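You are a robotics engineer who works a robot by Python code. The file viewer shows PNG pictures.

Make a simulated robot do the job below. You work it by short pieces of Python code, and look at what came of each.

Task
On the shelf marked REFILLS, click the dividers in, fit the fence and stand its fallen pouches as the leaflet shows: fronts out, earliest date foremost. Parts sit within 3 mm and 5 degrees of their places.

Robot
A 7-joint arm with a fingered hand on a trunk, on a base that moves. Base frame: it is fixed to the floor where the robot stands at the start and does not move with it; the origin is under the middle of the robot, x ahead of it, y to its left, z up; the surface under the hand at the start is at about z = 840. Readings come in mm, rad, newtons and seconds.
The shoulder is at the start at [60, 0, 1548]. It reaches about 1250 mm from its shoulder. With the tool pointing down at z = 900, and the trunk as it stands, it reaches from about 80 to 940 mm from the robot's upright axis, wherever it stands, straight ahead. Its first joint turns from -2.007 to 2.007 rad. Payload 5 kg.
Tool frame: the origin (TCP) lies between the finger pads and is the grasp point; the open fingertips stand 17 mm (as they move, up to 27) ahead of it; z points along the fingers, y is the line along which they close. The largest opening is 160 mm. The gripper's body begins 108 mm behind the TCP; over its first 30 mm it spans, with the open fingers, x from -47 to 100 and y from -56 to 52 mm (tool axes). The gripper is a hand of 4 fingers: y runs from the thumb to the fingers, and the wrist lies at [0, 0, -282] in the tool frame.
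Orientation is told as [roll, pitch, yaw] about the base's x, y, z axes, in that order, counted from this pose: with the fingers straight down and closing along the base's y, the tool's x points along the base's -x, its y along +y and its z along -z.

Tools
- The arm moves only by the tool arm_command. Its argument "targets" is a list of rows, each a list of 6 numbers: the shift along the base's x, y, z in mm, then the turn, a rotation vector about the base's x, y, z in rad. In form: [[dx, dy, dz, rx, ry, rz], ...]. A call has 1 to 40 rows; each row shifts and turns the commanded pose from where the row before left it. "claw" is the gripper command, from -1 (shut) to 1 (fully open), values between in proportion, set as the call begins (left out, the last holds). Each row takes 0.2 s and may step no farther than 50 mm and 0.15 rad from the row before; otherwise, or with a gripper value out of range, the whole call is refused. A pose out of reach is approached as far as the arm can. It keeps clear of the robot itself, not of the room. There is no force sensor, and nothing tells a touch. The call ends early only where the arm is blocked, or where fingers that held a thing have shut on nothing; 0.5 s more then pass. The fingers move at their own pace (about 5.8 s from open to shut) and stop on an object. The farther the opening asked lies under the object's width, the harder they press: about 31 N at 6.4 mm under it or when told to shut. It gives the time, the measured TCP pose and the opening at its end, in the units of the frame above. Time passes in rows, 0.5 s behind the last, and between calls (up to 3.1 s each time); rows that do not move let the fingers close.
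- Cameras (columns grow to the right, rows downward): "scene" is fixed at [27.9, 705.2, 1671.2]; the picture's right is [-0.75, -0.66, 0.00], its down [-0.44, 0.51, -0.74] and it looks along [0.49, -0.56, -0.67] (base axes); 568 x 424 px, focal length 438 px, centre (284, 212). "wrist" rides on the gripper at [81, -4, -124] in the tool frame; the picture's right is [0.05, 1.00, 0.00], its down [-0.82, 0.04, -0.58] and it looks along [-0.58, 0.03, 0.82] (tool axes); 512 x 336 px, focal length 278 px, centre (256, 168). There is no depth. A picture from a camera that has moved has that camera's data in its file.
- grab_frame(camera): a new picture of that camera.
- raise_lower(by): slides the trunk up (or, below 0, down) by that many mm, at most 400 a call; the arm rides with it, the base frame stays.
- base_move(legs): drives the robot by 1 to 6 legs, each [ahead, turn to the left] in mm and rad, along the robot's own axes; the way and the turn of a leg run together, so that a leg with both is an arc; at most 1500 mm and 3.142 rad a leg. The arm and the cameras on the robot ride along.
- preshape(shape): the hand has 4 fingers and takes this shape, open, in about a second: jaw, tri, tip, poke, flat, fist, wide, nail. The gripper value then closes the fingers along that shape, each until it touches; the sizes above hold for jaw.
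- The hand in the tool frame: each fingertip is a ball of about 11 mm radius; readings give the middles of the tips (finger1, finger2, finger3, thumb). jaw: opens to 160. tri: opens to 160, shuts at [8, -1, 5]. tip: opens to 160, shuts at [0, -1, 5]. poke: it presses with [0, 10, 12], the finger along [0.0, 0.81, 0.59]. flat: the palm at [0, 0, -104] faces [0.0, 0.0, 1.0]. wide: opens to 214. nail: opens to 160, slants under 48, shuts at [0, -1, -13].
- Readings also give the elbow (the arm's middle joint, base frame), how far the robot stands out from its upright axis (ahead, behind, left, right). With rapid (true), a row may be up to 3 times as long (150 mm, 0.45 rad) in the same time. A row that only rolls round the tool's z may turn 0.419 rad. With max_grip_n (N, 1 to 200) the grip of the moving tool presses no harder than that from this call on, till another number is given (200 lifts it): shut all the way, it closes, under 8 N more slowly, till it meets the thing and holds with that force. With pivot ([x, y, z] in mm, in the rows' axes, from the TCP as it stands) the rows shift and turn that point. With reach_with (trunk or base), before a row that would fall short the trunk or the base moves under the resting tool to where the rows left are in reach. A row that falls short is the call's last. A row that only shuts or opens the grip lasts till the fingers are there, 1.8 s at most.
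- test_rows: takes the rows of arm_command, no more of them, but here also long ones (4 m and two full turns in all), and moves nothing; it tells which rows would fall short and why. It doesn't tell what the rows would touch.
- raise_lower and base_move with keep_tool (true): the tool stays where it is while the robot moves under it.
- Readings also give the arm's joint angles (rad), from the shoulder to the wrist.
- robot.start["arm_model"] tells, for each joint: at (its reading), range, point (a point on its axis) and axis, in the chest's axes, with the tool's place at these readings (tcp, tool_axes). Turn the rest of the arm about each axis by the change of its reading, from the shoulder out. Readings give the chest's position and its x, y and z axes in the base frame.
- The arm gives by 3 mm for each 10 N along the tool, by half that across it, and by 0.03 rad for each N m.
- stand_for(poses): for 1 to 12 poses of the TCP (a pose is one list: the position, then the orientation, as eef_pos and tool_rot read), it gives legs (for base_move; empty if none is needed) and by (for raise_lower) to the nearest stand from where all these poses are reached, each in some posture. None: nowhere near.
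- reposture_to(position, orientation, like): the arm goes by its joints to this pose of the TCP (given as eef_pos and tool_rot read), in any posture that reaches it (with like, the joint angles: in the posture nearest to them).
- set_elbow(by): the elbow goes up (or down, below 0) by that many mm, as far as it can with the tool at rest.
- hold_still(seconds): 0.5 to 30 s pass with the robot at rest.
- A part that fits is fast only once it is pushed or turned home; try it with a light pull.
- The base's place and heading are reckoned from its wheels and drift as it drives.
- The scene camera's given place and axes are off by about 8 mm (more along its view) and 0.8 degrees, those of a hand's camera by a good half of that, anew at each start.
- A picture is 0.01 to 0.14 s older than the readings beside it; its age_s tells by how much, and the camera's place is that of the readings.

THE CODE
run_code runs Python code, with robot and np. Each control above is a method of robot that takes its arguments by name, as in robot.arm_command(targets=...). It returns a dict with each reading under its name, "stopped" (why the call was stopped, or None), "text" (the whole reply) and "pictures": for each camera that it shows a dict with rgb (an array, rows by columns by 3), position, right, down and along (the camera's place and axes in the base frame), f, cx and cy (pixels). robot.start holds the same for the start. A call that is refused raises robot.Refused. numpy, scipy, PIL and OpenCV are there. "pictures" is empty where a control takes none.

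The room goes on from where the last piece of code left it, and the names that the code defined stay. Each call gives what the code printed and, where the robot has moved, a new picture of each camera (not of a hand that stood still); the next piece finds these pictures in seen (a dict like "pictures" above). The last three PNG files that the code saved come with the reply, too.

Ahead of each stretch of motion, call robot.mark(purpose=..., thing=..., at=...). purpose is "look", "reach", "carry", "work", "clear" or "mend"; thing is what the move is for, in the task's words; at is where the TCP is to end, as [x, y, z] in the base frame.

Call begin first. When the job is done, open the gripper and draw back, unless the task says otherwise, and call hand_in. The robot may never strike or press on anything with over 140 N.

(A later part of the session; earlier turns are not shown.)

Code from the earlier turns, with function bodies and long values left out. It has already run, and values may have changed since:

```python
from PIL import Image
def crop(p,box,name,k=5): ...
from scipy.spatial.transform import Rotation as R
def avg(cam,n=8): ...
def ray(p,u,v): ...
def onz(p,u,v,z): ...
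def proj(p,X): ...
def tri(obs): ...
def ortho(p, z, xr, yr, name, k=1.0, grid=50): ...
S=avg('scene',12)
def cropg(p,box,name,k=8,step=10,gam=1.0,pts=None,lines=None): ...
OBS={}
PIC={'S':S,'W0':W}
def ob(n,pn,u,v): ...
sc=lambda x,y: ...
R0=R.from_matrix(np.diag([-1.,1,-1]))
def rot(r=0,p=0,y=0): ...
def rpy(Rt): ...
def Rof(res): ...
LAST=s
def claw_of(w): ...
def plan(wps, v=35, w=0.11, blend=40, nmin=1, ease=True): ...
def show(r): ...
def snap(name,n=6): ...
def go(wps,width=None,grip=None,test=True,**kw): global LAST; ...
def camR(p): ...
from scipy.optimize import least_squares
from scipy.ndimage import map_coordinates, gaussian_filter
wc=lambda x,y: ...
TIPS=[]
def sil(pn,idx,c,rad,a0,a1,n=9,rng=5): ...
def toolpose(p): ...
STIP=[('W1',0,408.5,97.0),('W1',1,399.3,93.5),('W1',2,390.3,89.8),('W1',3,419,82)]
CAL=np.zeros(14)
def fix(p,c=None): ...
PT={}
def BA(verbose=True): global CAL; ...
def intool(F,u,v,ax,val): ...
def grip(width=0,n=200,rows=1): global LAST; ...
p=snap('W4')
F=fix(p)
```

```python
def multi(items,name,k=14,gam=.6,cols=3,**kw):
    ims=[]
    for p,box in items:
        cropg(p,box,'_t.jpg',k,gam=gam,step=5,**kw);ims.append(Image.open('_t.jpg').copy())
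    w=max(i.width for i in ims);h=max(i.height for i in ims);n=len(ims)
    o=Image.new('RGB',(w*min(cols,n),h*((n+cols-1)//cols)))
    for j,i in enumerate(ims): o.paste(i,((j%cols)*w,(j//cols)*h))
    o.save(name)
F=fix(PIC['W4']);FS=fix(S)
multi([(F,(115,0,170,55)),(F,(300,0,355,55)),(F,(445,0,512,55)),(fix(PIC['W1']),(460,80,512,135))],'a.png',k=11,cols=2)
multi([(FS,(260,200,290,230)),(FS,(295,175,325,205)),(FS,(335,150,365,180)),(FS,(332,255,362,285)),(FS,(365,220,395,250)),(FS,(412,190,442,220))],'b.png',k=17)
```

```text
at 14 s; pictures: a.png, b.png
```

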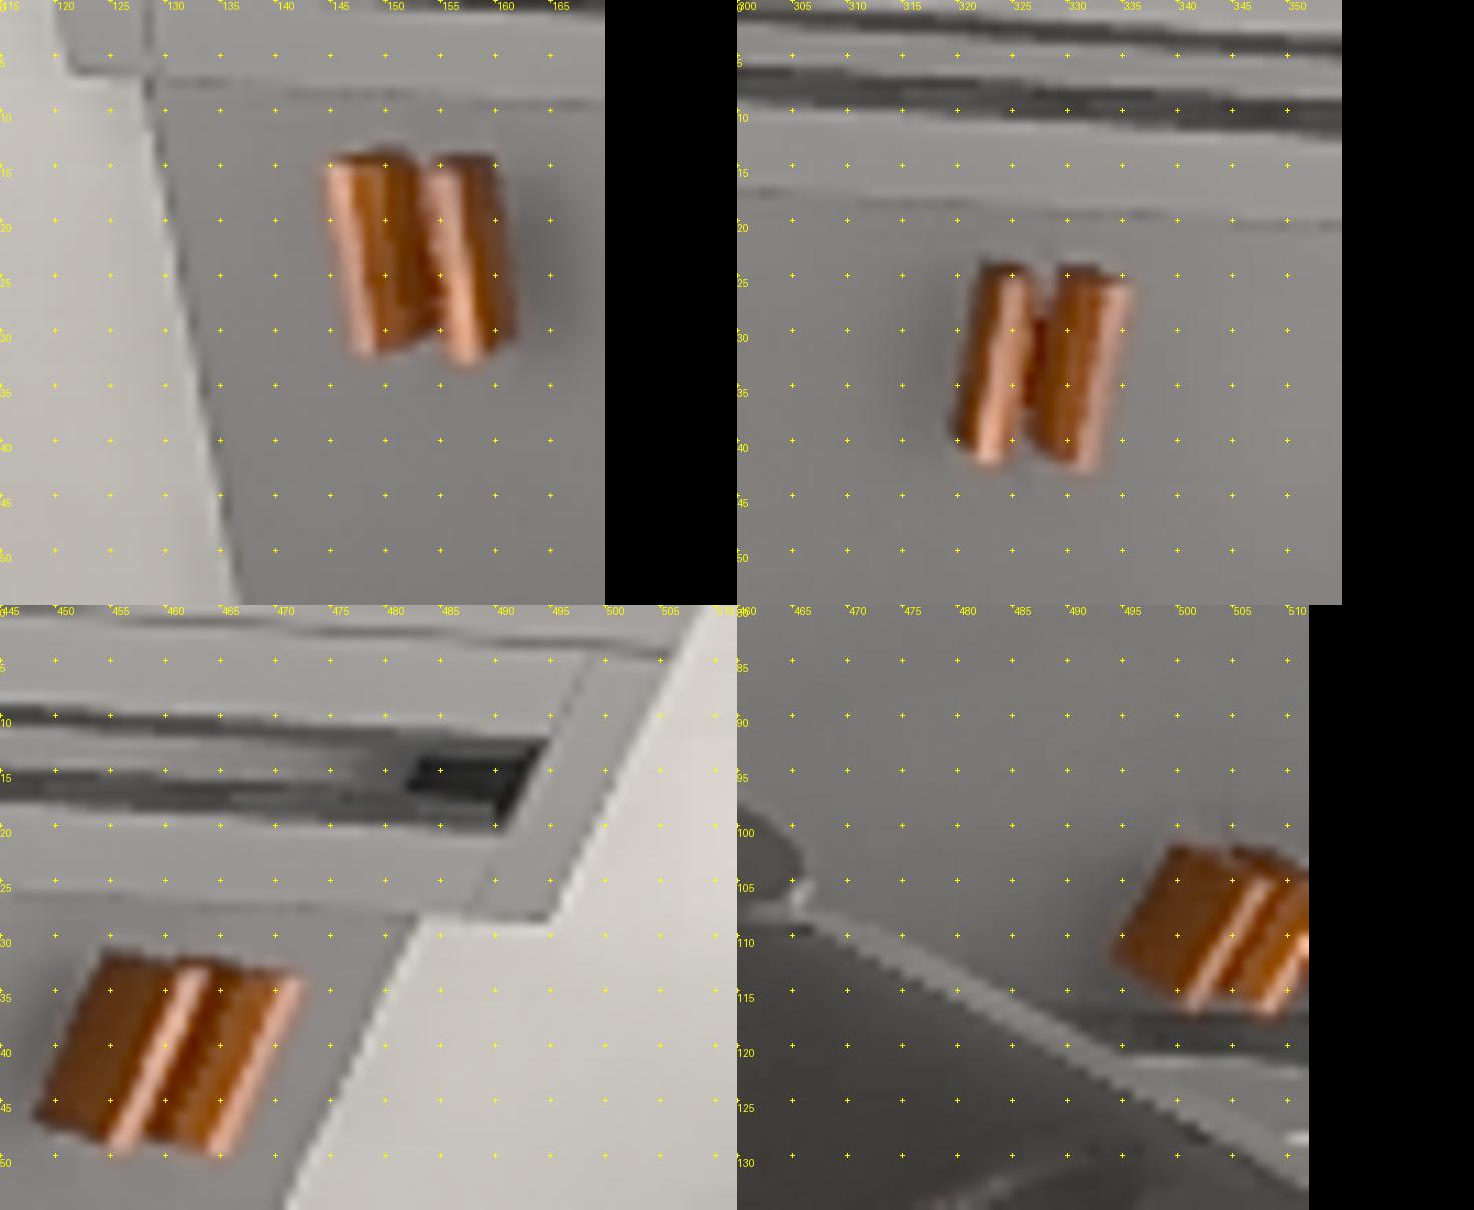

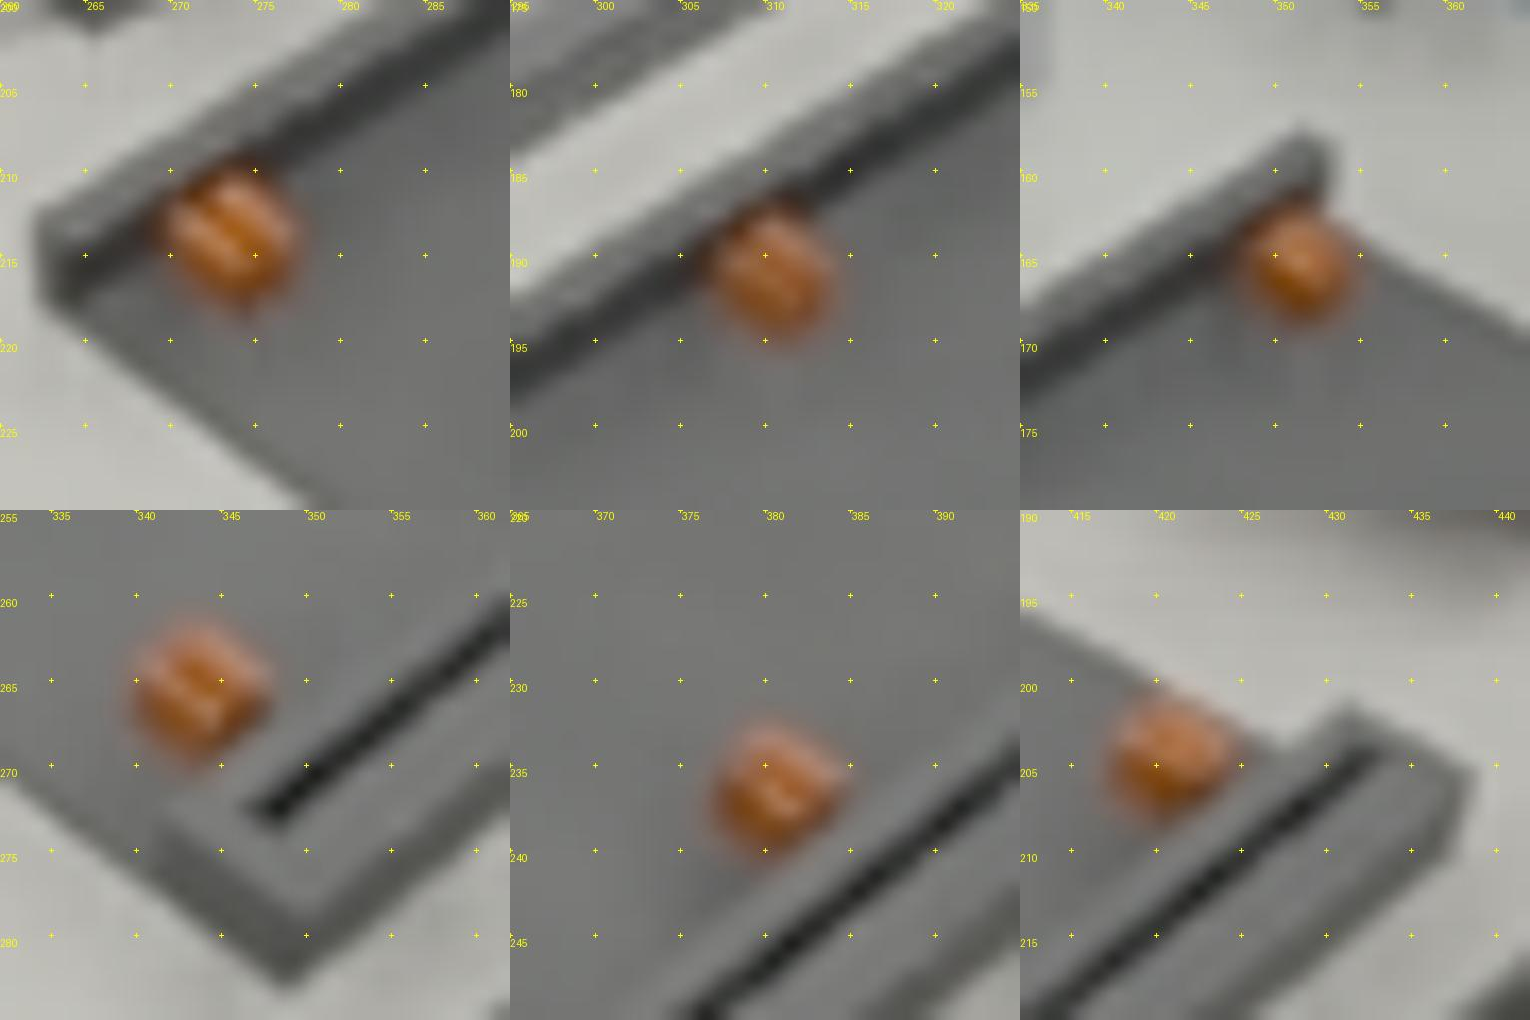

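```python
for n,d in {'cRf':{'W4':(151.6,23.9),'S':(421.4,203.4)},'cMf':{'W4':(328.5,33.9),'S':(381.3,235.35)},'cLf':{'W4':(463.9,41.7),'S':(344.3,264.65)},
 'cRr':{'W1':(508,111),'S':(351.3,164.2)},'cMr':{'S':(310.5,190.4)},'cLr':{'S':(273.8,213.1)},
 'railR':{'W4':(121.3,6.7),'S':(431.4,201.4)},'railL':{'W4':(495.2,28.9),'S':(341.4,272.6)},'slotL':{'W4':(493,16.6),'S':(347.3,273.1)},'slotR':{'S':(432.7,204.1)}}.items():
    for k,v in d.items(): ob(n,k,*v)
BA()
FS=fix(S)
zc=np.mean([PT[n][2] for n in('cRf','cMf','cLf','cRr')])
for n in ('cLr','cMr','cRr','cLf','cMf','cRf','slotR','slotL'): print(n,onz(FS,*OBS[n]['S'],zc))
F=fix(PIC['W4'])
for n in ('cLf','cMf','cRf','railL','railR','slotL'): print(n,onz(F,*OBS[n]['W4'],zc))
# divider B outline from the scene
def onplane(p,u,v,P0,n):
    o,d=ray(p,u,v);return o+d*((P0-o)@n)/(d@n)
e1=PT['dB_rt']-PT['dB_ft'];e1/=np.linalg.norm(e1);nn=np.cross(e1,PT['dB_ft']-PT['dB_fb']);nn/=np.linalg.norm(nn)
for x,y in ((188,238),(194,128),(258,82)):
    X=onplane(FS,290+x/7,80+y/7,PT['dB_fb'],nn)-PT['dB_fb'];print(X@e1,X[2])
```

```text
cost 47.697423158780964 224
wrist [-5.02 -5.79  7.7 ] [-0.24  0.13 -0.12] sd [0.54 0.72 0.74] [0.2  0.14 0.12]
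scene [-1.64  7.16 12.37] [ 1.06 -0.48 -0.3 ] [10.54 11.77]
dA_fb [ 617.8  -374.73  842.06] sd [1.3 1.2 2.2] {'S': [0.3, 0.2], 'W0': [0.0, -0.1], 'W1': [0.0, 0.2]}
dB_fb [ 613.   -424.85  842.  ] sd [1.2 1.3 2.1] {'S': [-0.0, -0.0], 'W0': [0.0, 0.0], 'W1': [-0.0, -0.0]}
dC_fb [ 607.33 -474.81  841.44] sd [1.3 1.4 2.2] {'S': [-0.0, -0.2], 'W0': [-0.1, 0.1], 'W1': [0.1, -0.2]}
dA_fm [ 616.6  -378.11  912.96] sd [1.3 1.1 2.1] {'S': [0.4, 0.7], 'W0': [0.1, -0.1], 'W1': [-0.1, 0.3]}
dB_fm [ 610.99 -427.82  913.35] sd [1.2 1.1 1.9] {'S': [0.2, 0.6], 'W0': [0.2, -0.1], 'W1': [-0.1, 0.3]}
dC_fm [ 605.54 -477.74  913.49] sd [1.2 1.2 1.8] {'S': [0.1, 0.2], 'W0': [0.2, -0.6], 'W1': [-0.1, 0.5]}
dA_ft [ 656.29 -383.89  950.7 ] sd [1.4 1.  1.8] {'S': [0.2, 1.1], 'W0': [0.2, -0.1], 'W1': [-0.1, 0.2]}
dB_ft [ 650.57 -433.85  951.58] sd [1.3 1.  1.6] {'S': [0.2, 0.4], 'W0': [0.0, 0.0], 'W1': [-0.0, 0.1]}
dC_ft [ 645.86 -483.57  951.11] sd [1.2 1.1 1.5] {'S': [0.1, -0.1], 'W0': [-0.1, -0.0], 'W1': [0.1, 0.0]}
dA_rt [ 855.31 -405.53  952.36] sd [2.3 0.8 1.9] {'S': [-0.2, -0.1], 'W0': [0.2, 0.2], 'W1': [-0.2, -0.5], 'W2': [-0.0, 0.1]}
dB_rt [ 849.83 -455.39  952.86] sd [2.  1.1 1.8] {'S': [-0.3, -0.3], 'W0': [0.2, 0.1], 'W1': [-0.2, -0.2], 'W2': [0.0, -0.0]}
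dC_rt [ 845.62 -504.95  952.32] sd [2.4 1.3 1.9] {'S': [-0.3, -0.3], 'W0': [0.2, -0.0], 'W1': [-0.2, -0.1]}
rack_fl [ 649.3  -358.49  841.87] sd [1.7 1.3 2.9] {'W1': [0.0, 0.2], 'S': [0.3, 0.3]}
rack_fr [ 635.15 -497.68  839.96] sd [1.6 1.4 2.7] {'W1': [0.0, -0.3], 'W0': [-0.1, 0.5]}
cRf [ 351.47 -239.81  852.58] sd [1.  2.5 5.1] {'W4': [-0.0, -0.1], 'S': [-0.2, -0.1]}
cMf [370.72 -54.85 856.09] sd [1.  1.2 4.1] {'W4': [-0.0, -0.1], 'S': [-0.3, -0.2]}
cLf [386.39  90.34 856.71] sd [1.  2.3 3.7] {'W4': [-0.0, -0.1], 'S': [-0.1, -0.1]}
cRr [ 585.93 -157.18  933.46] sd [4.2 8.  8.5] {'W1': [-0.0, -0.3], 'S': [-12.7, -1.6]}
railR [ 334.42 -266.82  851.35] sd [1.  3.  5.3] {'W4': [-0.0, -0.1], 'S': [-0.3, -0.0]}
railL [375.36 116.98 858.71] sd [1.  2.6 3.7] {'W4': [0.0, 0.1], 'S': [0.3, 0.2]}
slotL [363.57 109.49 859.17] sd [0.9 2.5 3.7] {'W4': [0.0, 0.1], 'S': [0.2, 0.1]}
cLr [631.05  75.43 874.71]
cMr [613.67 -64.11 874.71]
cRr [ 594.67 -243.35  874.71]
cLf [378.24 103.85 874.71]
cMf [362.03 -37.71 874.71]
cRf [ 342.23 -214.71  874.71]
slotR [ 316.98 -231.77  874.71]
slotL [357.8  120.81 874.71]
cLf [382.46  78.09 874.71]
cMf [367.63 -59.09 874.71]
cRf [ 349.08 -232.23  874.71]
railL [372.25 104.59 874.71]
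railR [ 333.13 -256.91  874.71]
slotL [361.14  97.81 874.71]
278.7804082069596 5.391684123206005
280.3703431076486 68.05954478980993
239.80649239120842 108.08458949543967
at 14 s; pictures: none, as the robot has not moved
```

```python
OBS['cMr']['W1']=OBS['cRr'].pop('W1')
def fixn(p,c,e):
    q=fix(p,c)
    if p['f']<400:
        Rn=R.from_rotvec(e[3:]);q['position']=q['tcp']+e[:3]+Rn.apply(q['position']-q['tcp']);q['tcp']=q['tcp']+e[:3];q['R']=Rn*q['R']
        for k in('right','down','along'): q[k]=Rn.apply(q[k])
    return q
def cons(X):
    res=[]
    cl=[n for n in('cLf','cMf','cRf','cLr','cMr','cRr') if n in X]
    zm=np.mean([X[n][2] for n in cl]);res+=[(X[n][2]-zm)/.2 for n in cl]
    ey=X['cLf']-X['cRf'];ey=ey/np.linalg.norm(ey);ex=np.cross(ey,[0,0,1])
    for a in 'LMR': res.append((X['c%sr'%a]-X['c%sf'%a])@ey/.15)
    res+=[(X['cMf']-X['cLf'])@ex/.15,(X['cMr']-X['cLr'])@ex/.15,(X['cMr']-X['cRr'])@ex/.15,(X['slotL']-X['slotR'])@ex/.2,(X['railL']-X['railR'])@ex/.2]
    res+=[(X[n][2]-X['railL'][2])/.2 for n in('railR','slotL','slotR')]
    res+=[(X['d%s_ft'%a][2]-X['d%s_rt'%a][2])/.4 for a in 'ABC']
    res+=[(np.linalg.norm(X['d%s_ft'%a]-X['d%s_rt'%a])-200)/1 for a in 'ABC']
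    return res
FORCE=['cLr','cRr','slotR']
FX={}
def BA(verbose=True):
    global CAL
    names=[n for n in OBS if len(OBS[n])>=2 or n in FORCE]
    X0=np.array([tri([(fix(PIC[k]),*v) for k,v in OBS[n].items()])[0] if len(OBS[n])>1 else onz(fix(S),*OBS[n]['S'],857) for n in names])
    used=sorted({k for n in names for k in OBS[n]}|{t[0] for t in TIPS}|{t[0] for t in STIP});nu=len(used)
    cache={}
    def f(x):
        c=x[:14];E=x[14:14+6*nu].reshape(-1,6);X=x[14+6*nu:].reshape(-1,3)
        key=x[:14+6*nu].tobytes()
        if cache.get('k')!=key:
            F={k:fixn(PIC[k],c,E[j]) for j,k in enumerate(used)};res=[]
            Cs={k:F[k]['tcp']+F[k]['R'].apply(F[k]['tips']) for k in used if 'tips' in F[k]}
            for k,i,u,v in TIPS:
                p=F[k];o,d=ray(p,u,v);w=Cs[k][i]-o
                res.append((np.sqrt(w@w-(w@d)**2)-c[13 if i==3 else 12])/1.2)
            for k,i,u,v in STIP: res+=list((proj(F['S'],Cs[k][i])-[u,v])/1.0)
            res+=list(c[:3]/4.5)+list(c[3:6]/.008)+list(c[6:9]/9)+list(c[9:12]/.014)+[(c[12]-11)/.7,(c[13]-12)/1]
            res+=list((E/[.5,.5,.5,.0015,.0015,.0015]).ravel())
            cache.update(k=key,F=F,res=res)
        F=cache['F'];res=list(cache['res'])
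        for n,P in zip(names,X):
            for k,v in OBS[n].items(): res+=list((proj(F[k],P)-v)/.35)
        res+=cons(dict(zip(names,X)))
        return np.array(res)
    o=least_squares(f,np.r_[CAL,np.zeros(6*nu),X0.ravel()],loss='soft_l1',x_scale='jac',max_nfev=25)
    CAL=o.x[:14];f(o.x);FX.update(cache['F'])
    sd=np.sqrt(np.diag(np.linalg.inv(o.jac.T@o.jac)));b=14+6*nu
    print('cost',o.cost,len(o.fun));print('wrist',CAL[:3],np.degrees(CAL[3:6]),'sd',sd[:3],np.degrees(sd[3:6]));print('scene',CAL[6:9],np.degrees(CAL[9:12]),CAL[12:])
    for j,(n,P) in enumerate(zip(names,o.x[b:].reshape(-1,3))):
        PT[n]=P
        if verbose and (verbose is True or n.startswith(verbose)): print(n,P,'sd',sd[b+3*j:b+3+3*j].round(1),{k:(proj(FX[k],P)-v).round(1).tolist() for k,v in OBS[n].items()})
BA()
ey=PT['cLf']-PT['cRf'];print(np.degrees(np.arctan2(-ey[0],ey[1])),np.linalg.norm(PT['cLf']-PT['cMf']),np.linalg.norm(PT['cRf']-PT['cMf']),np.linalg.norm(PT['cMr']-PT['cMf']))
```

```text
cost 27.828033441791494 283
wrist [-5.42 -5.9   7.76] [-0.49  0.32  0.05] sd [0.54 0.74 0.76] [0.2  0.14 0.13]
scene [ 3.2  11.02  4.14] [ 0.6  -0.32 -0.41] [10.38 12.05]
dA_fb [ 616.39 -373.94  844.85] sd [1.1 1.1 1.7] {'S': [0.1, -0.0], 'W0': [-0.1, -0.0], 'W1': [0.1, 0.1]}
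dB_fb [ 611.38 -423.74  844.82] sd [1.1 1.1 1.8] {'S': [-0.2, -0.1], 'W0': [-0.0, 0.1], 'W1': [-0.0, -0.2]}
dC_fb [ 605.49 -473.32  844.28] sd [1.2 1.2 1.8] {'S': [-0.2, -0.2], 'W0': [-0.1, 0.2], 'W1': [0.0, -0.3]}
dA_fm [ 615.3  -377.71  915.47] sd [1.1 1.  1.7] {'S': [0.4, 0.4], 'W0': [-0.0, 0.0], 'W1': [0.0, 0.1]}
dB_fm [ 609.67 -427.    915.5 ] sd [1.1 1.  1.6] {'S': [0.2, 0.5], 'W0': [0.1, -0.0], 'W1': [-0.1, 0.1]}
dC_fm [ 604.07 -476.55  915.53] sd [1.1 1.  1.7] {'S': [-0.0, 0.2], 'W0': [0.2, -0.5], 'W1': [-0.2, 0.5]}
dA_ft [ 654.62 -383.81  953.06] sd [1.2 0.9 1.4] {'S': [0.4, 0.7], 'W0': [0.1, -0.0], 'W1': [-0.1, 0.2]}
dB_ft [ 649.05 -433.3   953.34] sd [1.1 0.9 1.3] {'S': [0.2, 0.2], 'W0': [0.0, 0.0], 'W1': [0.0, 0.1]}
dC_ft [ 644.12 -482.63  952.83] sd [1.1 0.9 1.3] {'S': [0.1, -0.0], 'W0': [0.0, -0.0], 'W1': [0.0, 0.1]}
dA_rt [ 853.39 -405.67  953.11] sd [1.5 0.9 1.4] {'S': [-0.1, -0.2], 'W0': [-0.0, 0.1], 'W1': [0.0, -0.3], 'W2': [-0.0, 0.0]}
dB_rt [ 847.86 -455.12  953.35] sd [1.3 1.  1.3] {'S': [-0.3, -0.2], 'W0': [0.1, 0.0], 'W1': [0.1, -0.1], 'W2': [-0.1, -0.0]}
dC_rt [ 842.97 -504.56  952.88] sd [1.4 1.1 1.3] {'S': [-0.2, -0.0], 'W0': [0.1, -0.2], 'W1': [-0.1, 0.0]}
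rack_fl [ 648.08 -358.01  844.1 ] sd [1.3 1.1 1.9] {'W1': [0.0, 0.1], 'S': [0.1, 0.1]}
rack_fr [ 633.42 -496.08  842.1 ] sd [1.4 1.2 2.4] {'W1': [0.0, -0.3], 'W0': [-0.1, 0.6]}
cRf [ 349.27 -236.68  857.17] sd [1.  1.7 2.1] {'W4': [0.1, -0.2], 'S': [0.0, -0.1]}
cMf [369.66 -54.11 857.17] sd [1.  1.2 2.1] {'W4': [-0.0, -0.0], 'S': [-0.2, -0.1]}
cLf [385.89  91.07 857.19] sd [1.2 1.6 2.1] {'W4': [-0.1, -0.1], 'S': [-0.3, -0.0]}
cRr [ 605.19 -265.26  857.17] sd [1.1 1.6 2.1] {'S': [0.3, 0.1]}
cMr [625.58 -82.7  857.13] sd [1.2 1.1 2. ] {'S': [0.1, -0.4], 'W1': [0.1, 0.1]}
cLr [641.79  62.46 857.18] sd [1.4 1.6 2.1] {'S': [-0.2, 0.1]}
railR [ 332.37 -261.69  859.6 ] sd [1.  2.  2.3] {'W4': [0.0, 0.0], 'S': [-0.1, -0.7]}
railL [374.78 117.58 859.62] sd [1.2 1.8 2.3] {'W4': [0.0, -0.0], 'S': [0.2, 0.1]}
slotL [363.1  110.42 859.65] sd [1.2 1.8 2.3] {'W4': [-0.0, -0.0], 'S': [0.0, 0.2]}
slotR [ 322.72 -250.9   859.62] sd [1.  2.6 2.3] {'S': [-0.0, -0.1]}
-6.374809063689318 146.0773211339319 183.70447978202358 257.5107389732707
at 14 s; pictures: none, as the robot has not moved
```

```python
DIV=np.array([(-140,0),(140,0),(140,70),(100,110),(-100,110),(-140,70)],float)
def plate_edges(poly,th,cam_local):
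    # silhouette edges of a plate (x,z polygon, y thickness) seen from cam_local
    E=[];sgn=1 if cam_local[1]>0 else -1;n=len(poly)
    for i in range(n):
        a,b=poly[i],poly[(i+1)%n];d=b-a;nrm=np.array([d[1],-d[0]])
        vis=(cam_local[[0,2]]-a)@nrm>0
        if abs(cam_local[1])<th/2: ys=[th/2,-th/2] if vis else []
        else: ys=[-sgn*th/2] if vis else [sgn*th/2]
        for y in ys: E.append((np.array([a[0],y,a[1]]),np.array([b[0],y,b[1]])))
    return E
def find_edges(F,A,B,rng,stepmm=6,thr=4,gam=.6):
    if '_g' not in F: F['_g']=np.stack([gaussian_filter(255*(F['rgb'][...,c]/255.)**gam,.5) for c in range(3)])
    n=max(3,int(np.linalg.norm(B-A)/stepmm));out=[];H,Wd=F['rgb'].shape[:2]
    for t in np.linspace(.08,.92,n):
        X=A+(B-A)*t
        if (X-F['position'])@F['along']<30: continue
        q=proj(F,X);d=proj(F,X+(B-A)*.01)-q;d/=np.linalg.norm(d);nr=np.array([-d[1],d[0]])
        if not(3<q[0]<Wd-3 and 3<q[1]<H-3): continue
        rr=np.arange(-rng-.5,rng+.51,.1);pts=q+rr[:,None]*nr
        def smp(off): return np.array([map_coordinates(F['_g'][c],[pts[:,1]+off*nr[1]-.5,pts[:,0]+off*nr[0]-.5],order=1) for c in range(3)])
        df=smp(.7)-smp(-.7);g=gaussian_filter(np.abs(np.array([.3,.59,.11])@df)+.15*np.linalg.norm(df,axis=0),3)
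        i=g.argmax()
        if g[i]>thr and 3<i<len(rr)-4: out.append((t,pts[i],nr))
    return out
def fit_rigid(views,edgefn,P0,R0_,rngs=(4,2.5,1.5),prior=(20,.2),verbose=True,free=None):
    P,Q=np.array(P0,float),R0_
    for rng in rngs:
        M=[]
        for vi,(F,wt) in enumerate(views):
            for A,B in edgefn(Q.inv().apply(F['position']-P)):
                for t,q,nr in find_edges(F,P+Q.apply(A),P+Q.apply(B),rng): M.append((vi,A+(B-A)*t,q,nr))
        G=[(F,wt,np.array([m[1] for m in M if m[0]==vi]),np.array([m[2] for m in M if m[0]==vi]),np.array([m[3] for m in M if m[0]==vi])) for vi,(F,wt) in enumerate(views)]
        G=[g for g in G if len(g[2])]
        def f(x):
            Qn=R.from_rotvec(x[3:])*Q
            return np.concatenate([((proj(F,P+x[:3]+Qn.apply(X))-q)*nr).sum(1)/wt for F,wt,X,q,nr in G]+[(P+x[:3]-P0)/prior[0],(Qn*R0_.inv()).as_rotvec()/prior[1]])
        o=least_squares(f,np.zeros(6),loss='cauchy',x_scale=[1,1,1,.01,.01,.01])
        P=P+o.x[:3];Q=R.from_rotvec(o.x[3:])*Q
    if verbose: print('fit',P,Q.as_euler('xyz',degrees=True),'n',[len(g[2]) for g in G],'med',np.median(np.abs(o.fun)).round(2))
    return P,Q
divedges=lambda c:plate_edges(DIV,3,c)
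def outl(F,P,Q,fn=divedges): return [[P+Q.apply(A+(B-A)*t) for t in np.linspace(0,1,12) if (P+Q.apply(A+(B-A)*t)-F['position'])@F['along']>20] for A,B in fn(Q.inv().apply(F['position']-P))]
F=fix(PIC['W4']);FS=fix(PIC['S4'])
# start from hand-picked corners
cs=[(FS,(-140,0,0),(290+1072/7,80+903/7)),(FS,(-140,0,70),(290+1100/7,80+768/7)),(FS,(-100,0,110),(290+1008/7,80+618/7)),(FS,(100,0,110),(290+522/7,80+393/7)),(FS,(140,0,70),(290+443/7,80+435/7)),(FS,(140,0,0),(290+441/7,80+575/7)),(F,(100,0,110),(775/3,886/3)),(F,(140,-1.5,0),(721/3,632/3))]
def f(x): return np.concatenate([proj(p,x[:3]+R.from_rotvec(x[3:]).apply(X))-uv for p,X,uv in cs])
o=least_squares(f,[398,-140,966,-.1,0,-.11]);print(o.x,o.fun)
P,Q=fit_rigid([(F,.4),(FS,.4)],divedges,o.x[:3],R.from_rotvec(o.x[3:]))
def rel(F,P,Q):
    Rh=F['R']*R0.inv()  # hand frame with base-like axes
    return Rh.inv().apply(P-F['tcp']),Rh.inv()*Q
a,b=rel(F,P,Q);print(a,b.as_euler('xyz',degrees=True))
P2,Q2=fit_rigid([(F,.4)],divedges,P,Q,rngs=(2,1.5),prior=(3,.02));a2,b2=rel(F,P2,Q2);print(a2,b2.as_euler('xyz',degrees=True))
cropg(F,(200,0,330,320),'a.png',4,gam=.6,step=0,lines=outl(F,P,Q));cropg(FS,(340,120,460,220),'b.png',9,gam=.6,step=0,lines=outl(FS,P,Q))
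```

```text
[ 390.48 -132.96  965.45   -0.11    0.08   -0.16] [ 0.07  0.99 -0.7  -1.87 -1.05 -1.27  1.26 -0.29  1.4   0.95  2.55  1.73  0.33 -1.61  0.41  3.21]
fit [ 392.82 -134.99  967.51] [-7.34  2.3  -8.26] n [40, 106] med 0.39
[  2.92  -7.01 -93.67] [-7.17  2.01 -2.  ]
fit [ 393.78 -135.39  966.08] [-7.53  1.47 -8.25] n [45] med 0.49
[  3.93  -7.3  -95.1 ] [-7.36  1.18 -2.  ]
at 14 s; pictures: a.png, b.png
```

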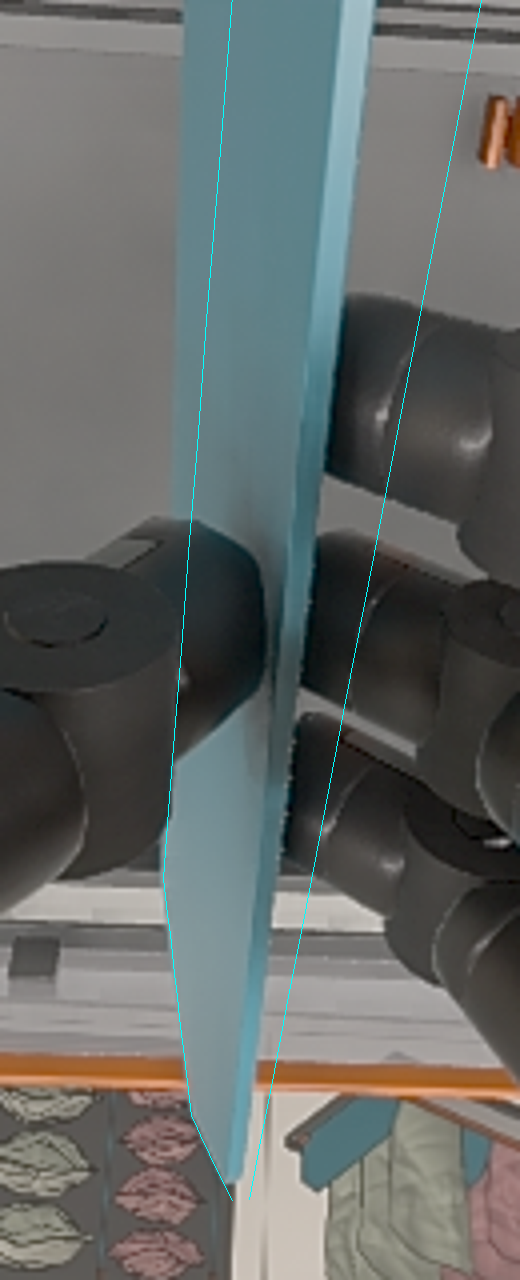

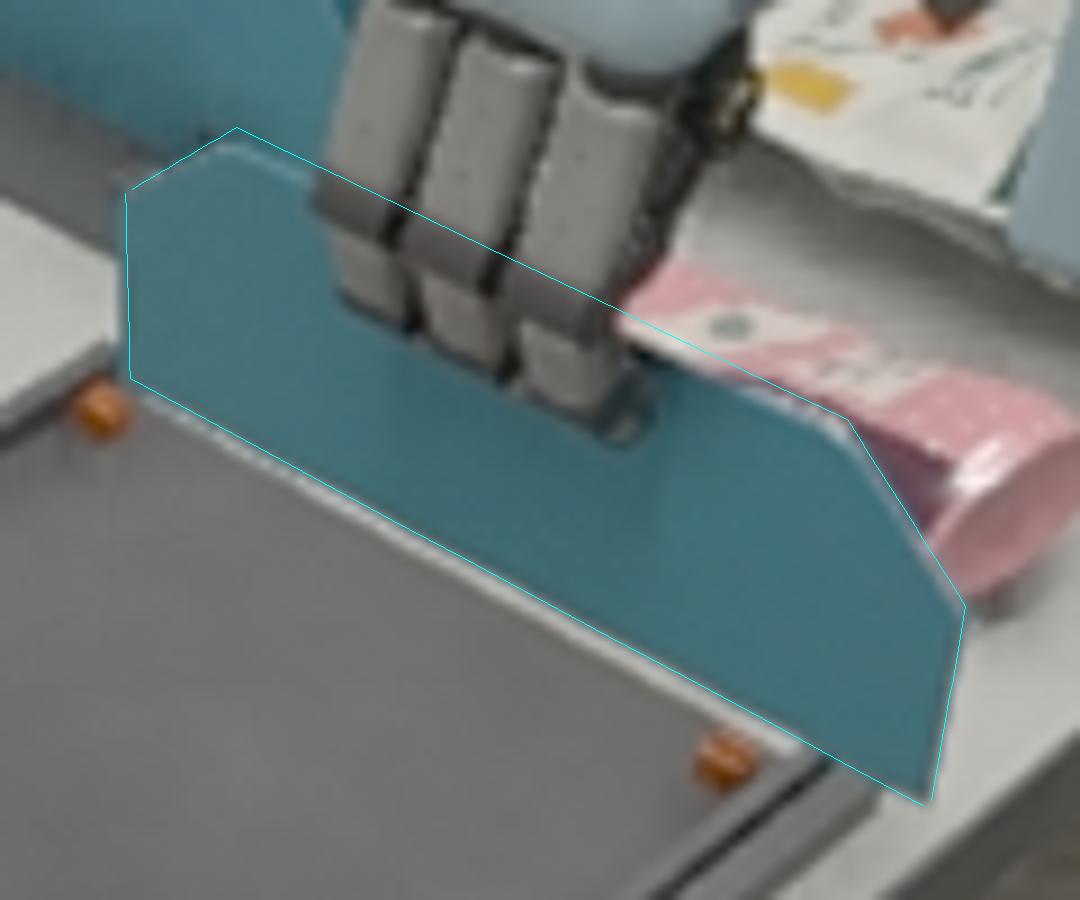

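```python
def absp(F,a,b):
    Rh=F['R']*R0.inv();return F['tcp']+Rh.apply(a),Rh*b
def linefit(F,items,a0,e0,prior=(1.5,15,1.5,10,.5,2)):
    def f(x):
        P,Q=absp(F,x[:3],R.from_euler('xyz',x[3:],degrees=True));res=[]
        for A,B,uv in items:
            qa=proj(F,P+Q.apply(A))
            if B is None: res+=list(qa-uv);continue
            d=proj(F,P+Q.apply(B))-qa;d/=np.linalg.norm(d);res.append((np.array(uv)-qa)@[-d[1],d[0]])
        return np.r_[np.array(res)/.5,(x-np.r_[a0,e0])/prior]
    o=least_squares(f,np.r_[a0,e0]);print('lines',o.x,o.fun.round(1));return absp(F,o.x[:3],R.from_euler('xyz',o.x[3:],degrees=True))
F3=fix(PIC['W3']);print('expected top middle',(F3['R']*R0.inv()).inv().apply((PT['dA_ft']+PT['dA_rt'])/2-F3['tcp']))
k=lambda x,y:(200+x/4,y/4)
it=[((0,1.5,110),(100,1.5,110),k(376,0)),((0,1.5,110),(100,1.5,110),k(325,500)),((100,1.5,110),None,k(243,1181)),((0,-1.5,0),(100,-1.5,0),k(183,0)),((0,-1.5,0),(100,-1.5,0),k(170,500)),((140,-1.5,0),None,k(161,842))]
P,Q=linefit(F,it,[9,-10,-94.5],[-6,0,0])
P,Q=fit_rigid([(F,.4)],divedges,P,Q,rngs=(2,1.5),prior=(2,.01));a,b=rel(F,P,Q);print(a,b.as_euler('xyz',degrees=True))
cropg(F,(200,0,330,320),'a.png',4,gam=.6,step=0,lines=outl(F,P,Q));cropg(FS,(340,120,460,220),'b.png',9,gam=.6,step=0,lines=outl(FS,P,Q))
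```

```text
expected top middle [ 8.76 -2.07 15.57]
lines [ -0.15 -12.59 -94.67  -7.39   3.76   0.16] [ 1.6 -2.1 -0.5 -3.3 -0.7  0.5  1.2  7.1 -6.1 -0.2 -0.1 -0.1  7.5  0.1]
fit [ 389.05 -140.2   966.24] [-7.6   0.9  -6.27] n [64] med 0.54
[ -0.25 -12.59 -94.98] [-7.43  0.6  -0.02]
at 14 s; pictures: a.png, b.png
```

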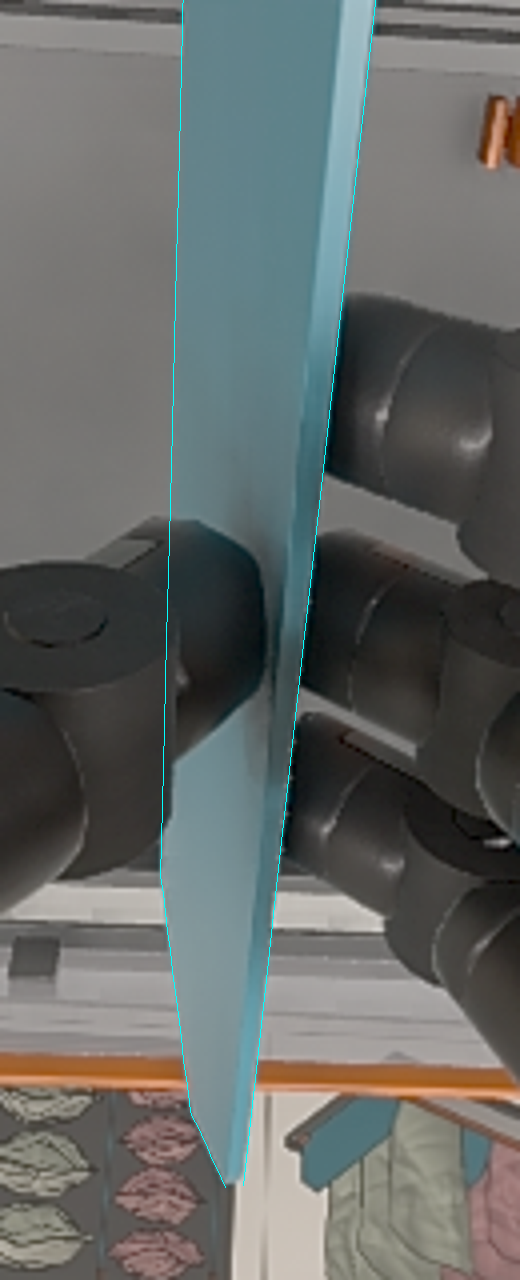

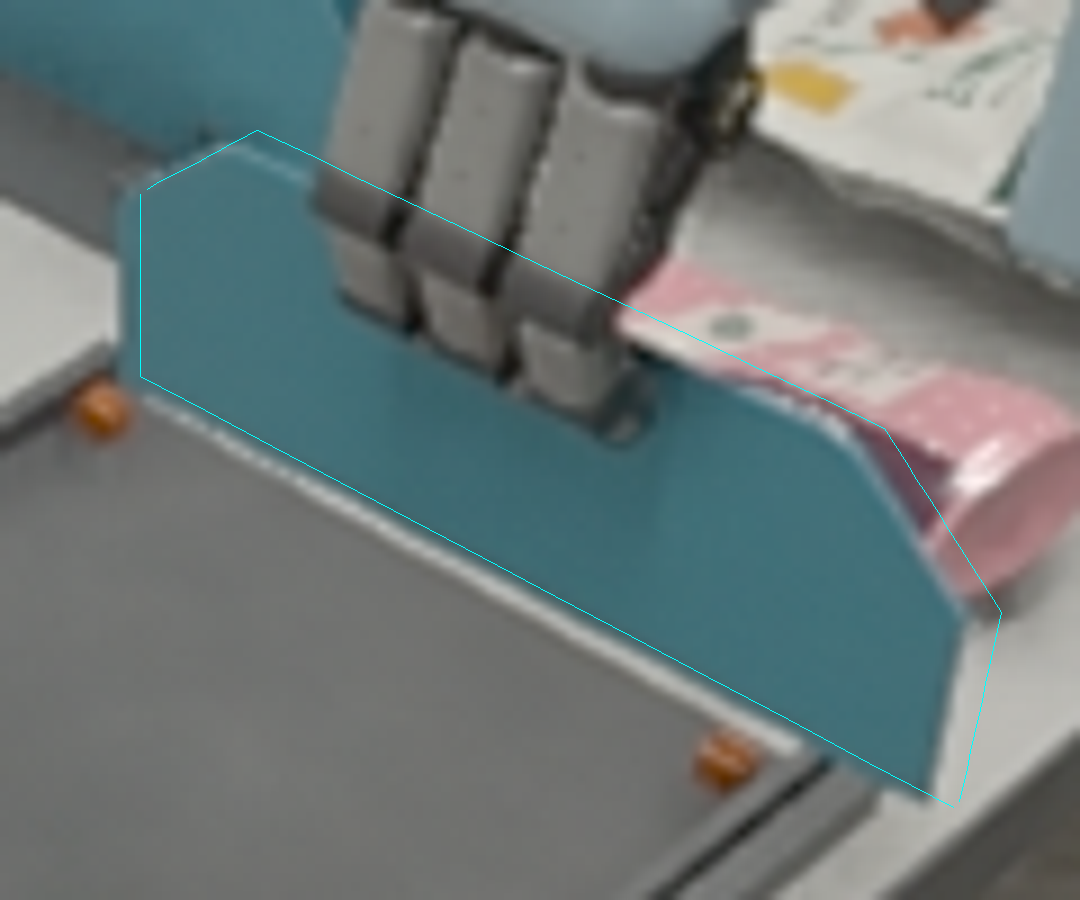

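```python
P,Q=linefit(F,it+[((140,-1.5,70),None,k(192,1112))],[8.8,-10,-94.5],[-6,0,0],prior=(3,15,15,10,10,2))
P,Q=fit_rigid([(F,.4)],divedges,P,Q,rngs=(2,1.5),prior=(2,.01));a,b=rel(F,P,Q);print(a,b.as_euler('xyz',degrees=True))
cropg(FS,(340,120,460,220),'b.png',9,gam=.6,step=0,lines=outl(FS,P,Q),pts=F['tcp']+F['R'].apply(F['tips']))
P2,Q2=fit_rigid([(F,.4),(FS,.6)],divedges,P,Q,rngs=(2.5,2,1.5),prior=(5,.03));a,b=rel(F,P2,Q2);print(a,b.as_euler('xyz',degrees=True))
multi([(F3,(225,180,290,320)),(F,(225,180,290,320))],'a.png',k=8)
```

```text
lines [-11.56 -12.51 -87.24  -6.93   2.46   0.15] [ 1.3 -1.7  0.2  1.8 -0.7  0.3  1.   5.8 -0.5 -6.3 -6.8 -0.2  0.5 -0.1  0.2  0.1]
fit [ 377.95 -138.86  972.36] [-7.13  0.59 -6.3 ] n [61] med 0.53
[-11.46 -12.49 -88.91] [-6.97  0.3  -0.05]
fit [ 380.31 -139.06  969.4 ] [-7.3  -1.11 -6.38] n [59, 36] med 0.68
[ -9.07 -12.42 -91.86] [-7.13 -1.41 -0.13]
at 14 s; pictures: b.png, a.png
```

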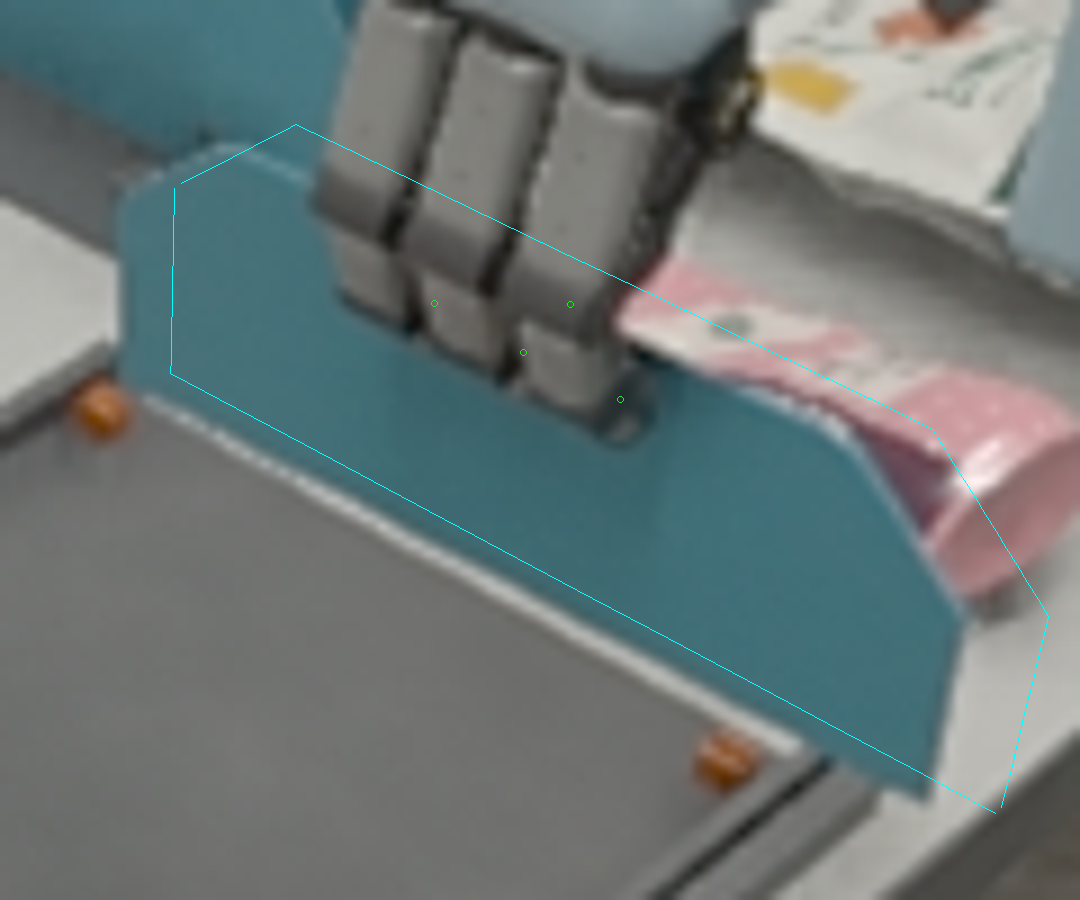

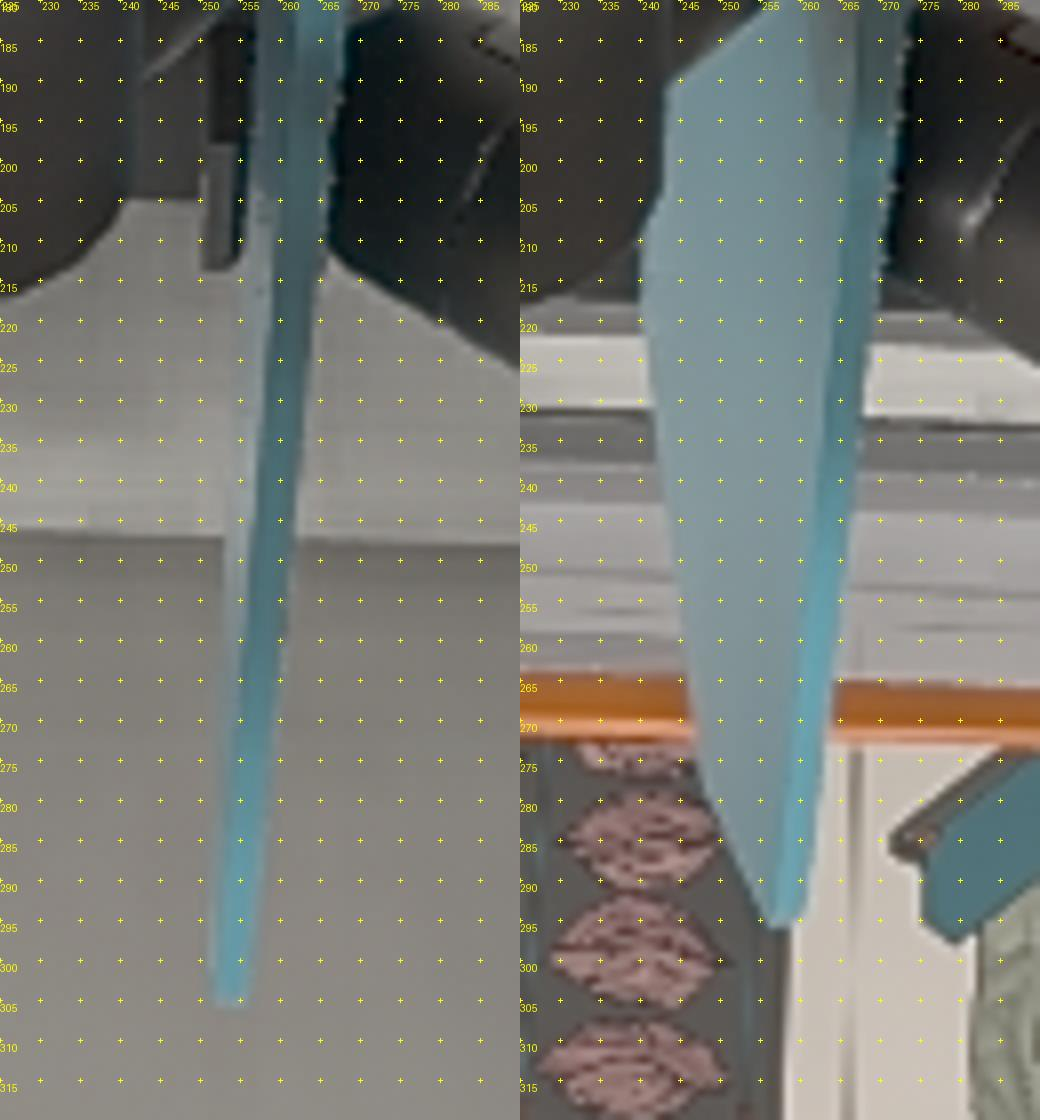

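```python
it=[((0,1.5,110),(100,1.5,110),k(376,0)),((0,1.5,110),(100,1.5,110),k(325,500)),((100,0,110),None,(258.2,295.8)),((0,-1.5,0),(100,-1.5,0),k(183,0)),((0,-1.5,0),(100,-1.5,0),k(170,500)),
((140,-1.5,0),(140,-1.5,70),(240.9,223)),((140,-1.5,0),(140,-1.5,70),(246.3,268)),((140,-1.5,70),(100,-1.5,110),(250.5,284))]
P,Q=linefit(F,it,[2,-12,-95],[-7,4,0],prior=(2,15,3,10,10,2))
P,Q=fit_rigid([(F,.4)],divedges,P,Q,rngs=(2,1.5),prior=(1,.02));a,b=rel(F,P,Q);print(a,b.as_euler('xyz',degrees=True))
cropg(FS,(340,120,460,220),'b.png',9,gam=.6,step=0,lines=outl(FS,P,Q),pts=F['tcp']+F['R'].apply(F['tips']))
for p,X,uv in cs[:6]: print(X,proj(p,P+Q.apply(X))-uv)
d=np.abs(PIC['S4']['rgb'].astype(int)-S['rgb']).sum(2);Image.fromarray(np.clip(d*3,0,255).astype(np.uint8)).resize((1136,848)).save('a.png')
```

```text
lines [  1.54 -12.65 -96.04  -7.57   1.17  -0.06] [ 1.1 -2.   0.6  0.3  0.1  0.1 -0.4  0.2  0.4 -0.2 -0.  -0.3 -0.1 -0.3 -0. ]
fit [ 390.94 -140.41  965.3 ] [-7.64  0.98 -6.26] n [64] med 0.47
[  1.66 -12.59 -95.9 ] [-7.48  0.69 -0.01]
(-140, 0, 0) [2.39 0.23]
(-140, 0, 70) [ 2.91 -1.4 ]
(-100, 0, 110) [ 3.04 -0.42]
(100, 0, 110) [ 2.98 -1.3 ]
(140, 0, 70) [ 2.04 -0.77]
(140, 0, 0) [ 2.37 -0.58]
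at 14 s; pictures: b.png, a.png
```

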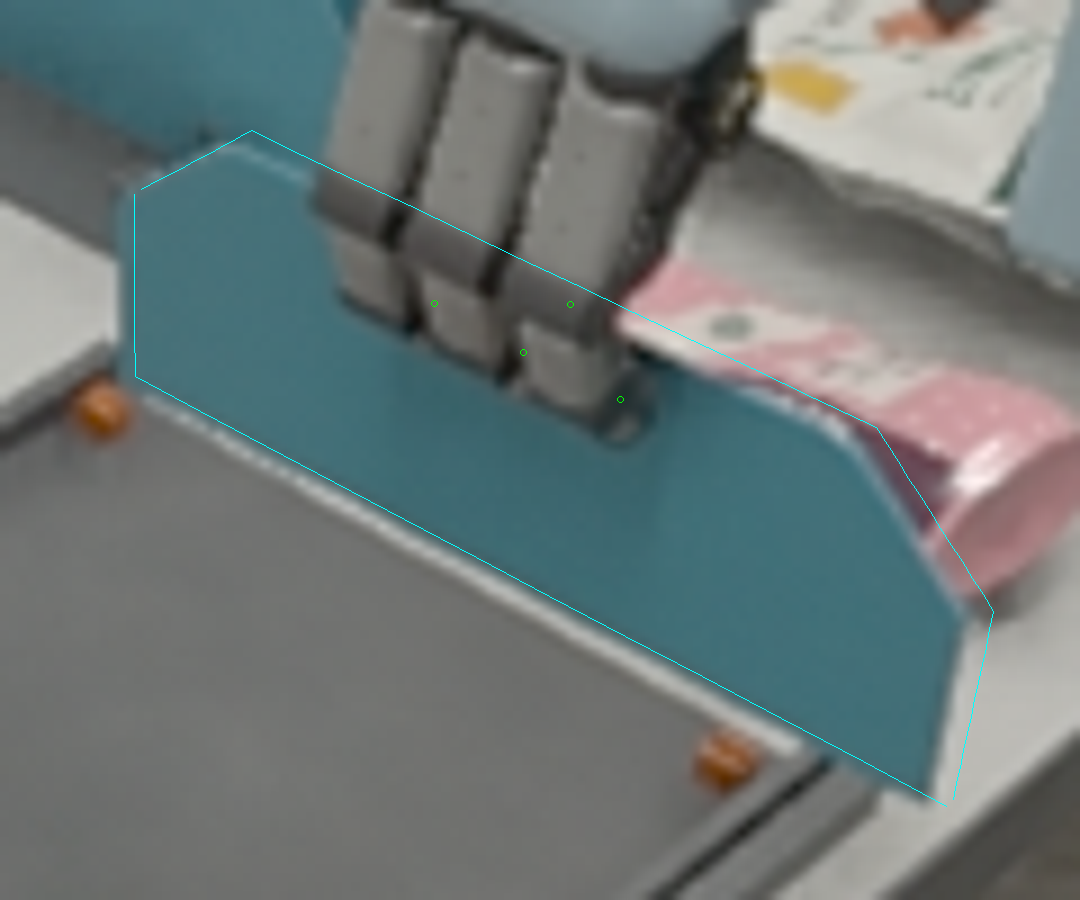

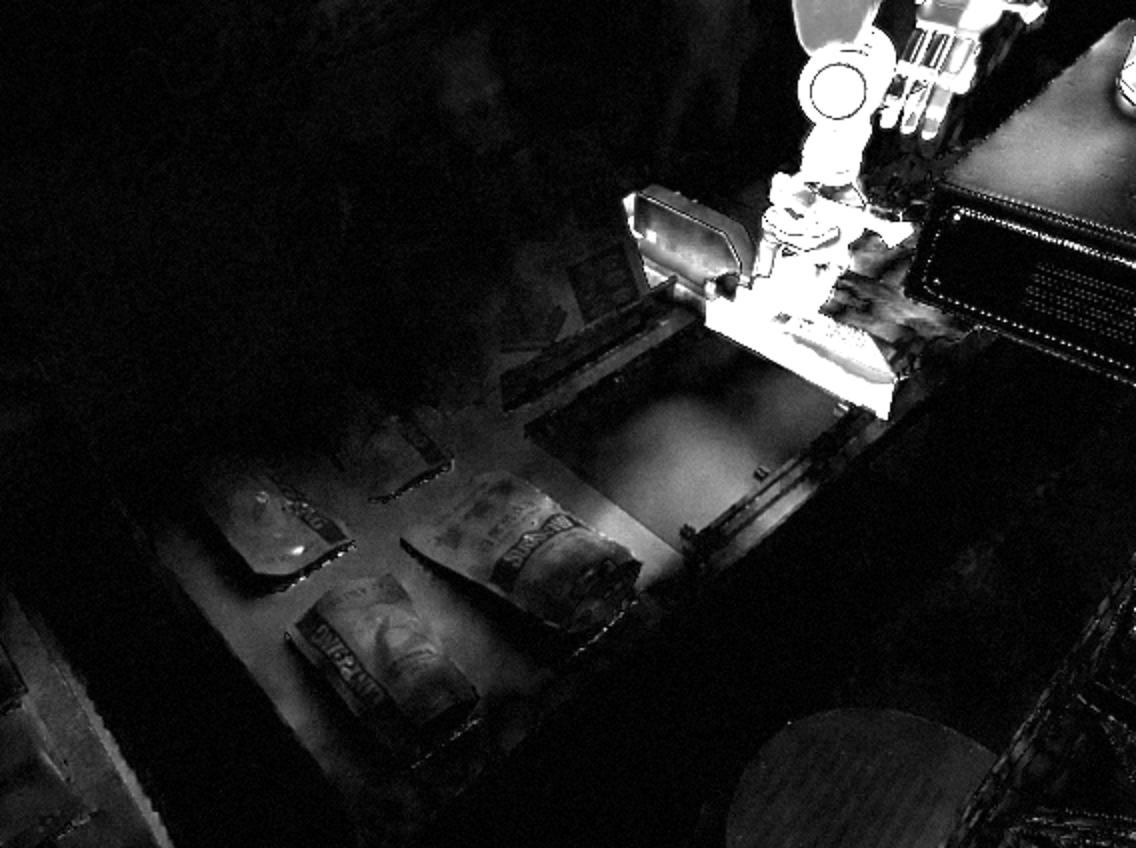

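```python
P,Q=absp(F,np.array([7.5,-13,-100]),R.from_euler('xyz',[-7.5,0.5,0],degrees=True))
P,Q=fit_rigid([(F,.4),(FS,.4)],divedges,P,Q,rngs=(2.5,2,1.5,1.5),prior=(5,.03));a,b=rel(F,P,Q);print(a,b.as_euler('xyz',degrees=True))
cropg(F,(200,0,330,320),'a.png',4,gam=.6,step=0,lines=outl(F,P,Q));cropg(FS,(340,120,460,220),'b.png',9,gam=.6,step=0,lines=outl(FS,P,Q))
```

```text
fit [ 396.84 -141.08  962.25] [-7.88  0.8  -6.18] n [66, 111] med 0.31
[  7.61 -12.6  -98.92] [-7.72  0.5   0.07]
at 14 s; pictures: a.png, b.png
```

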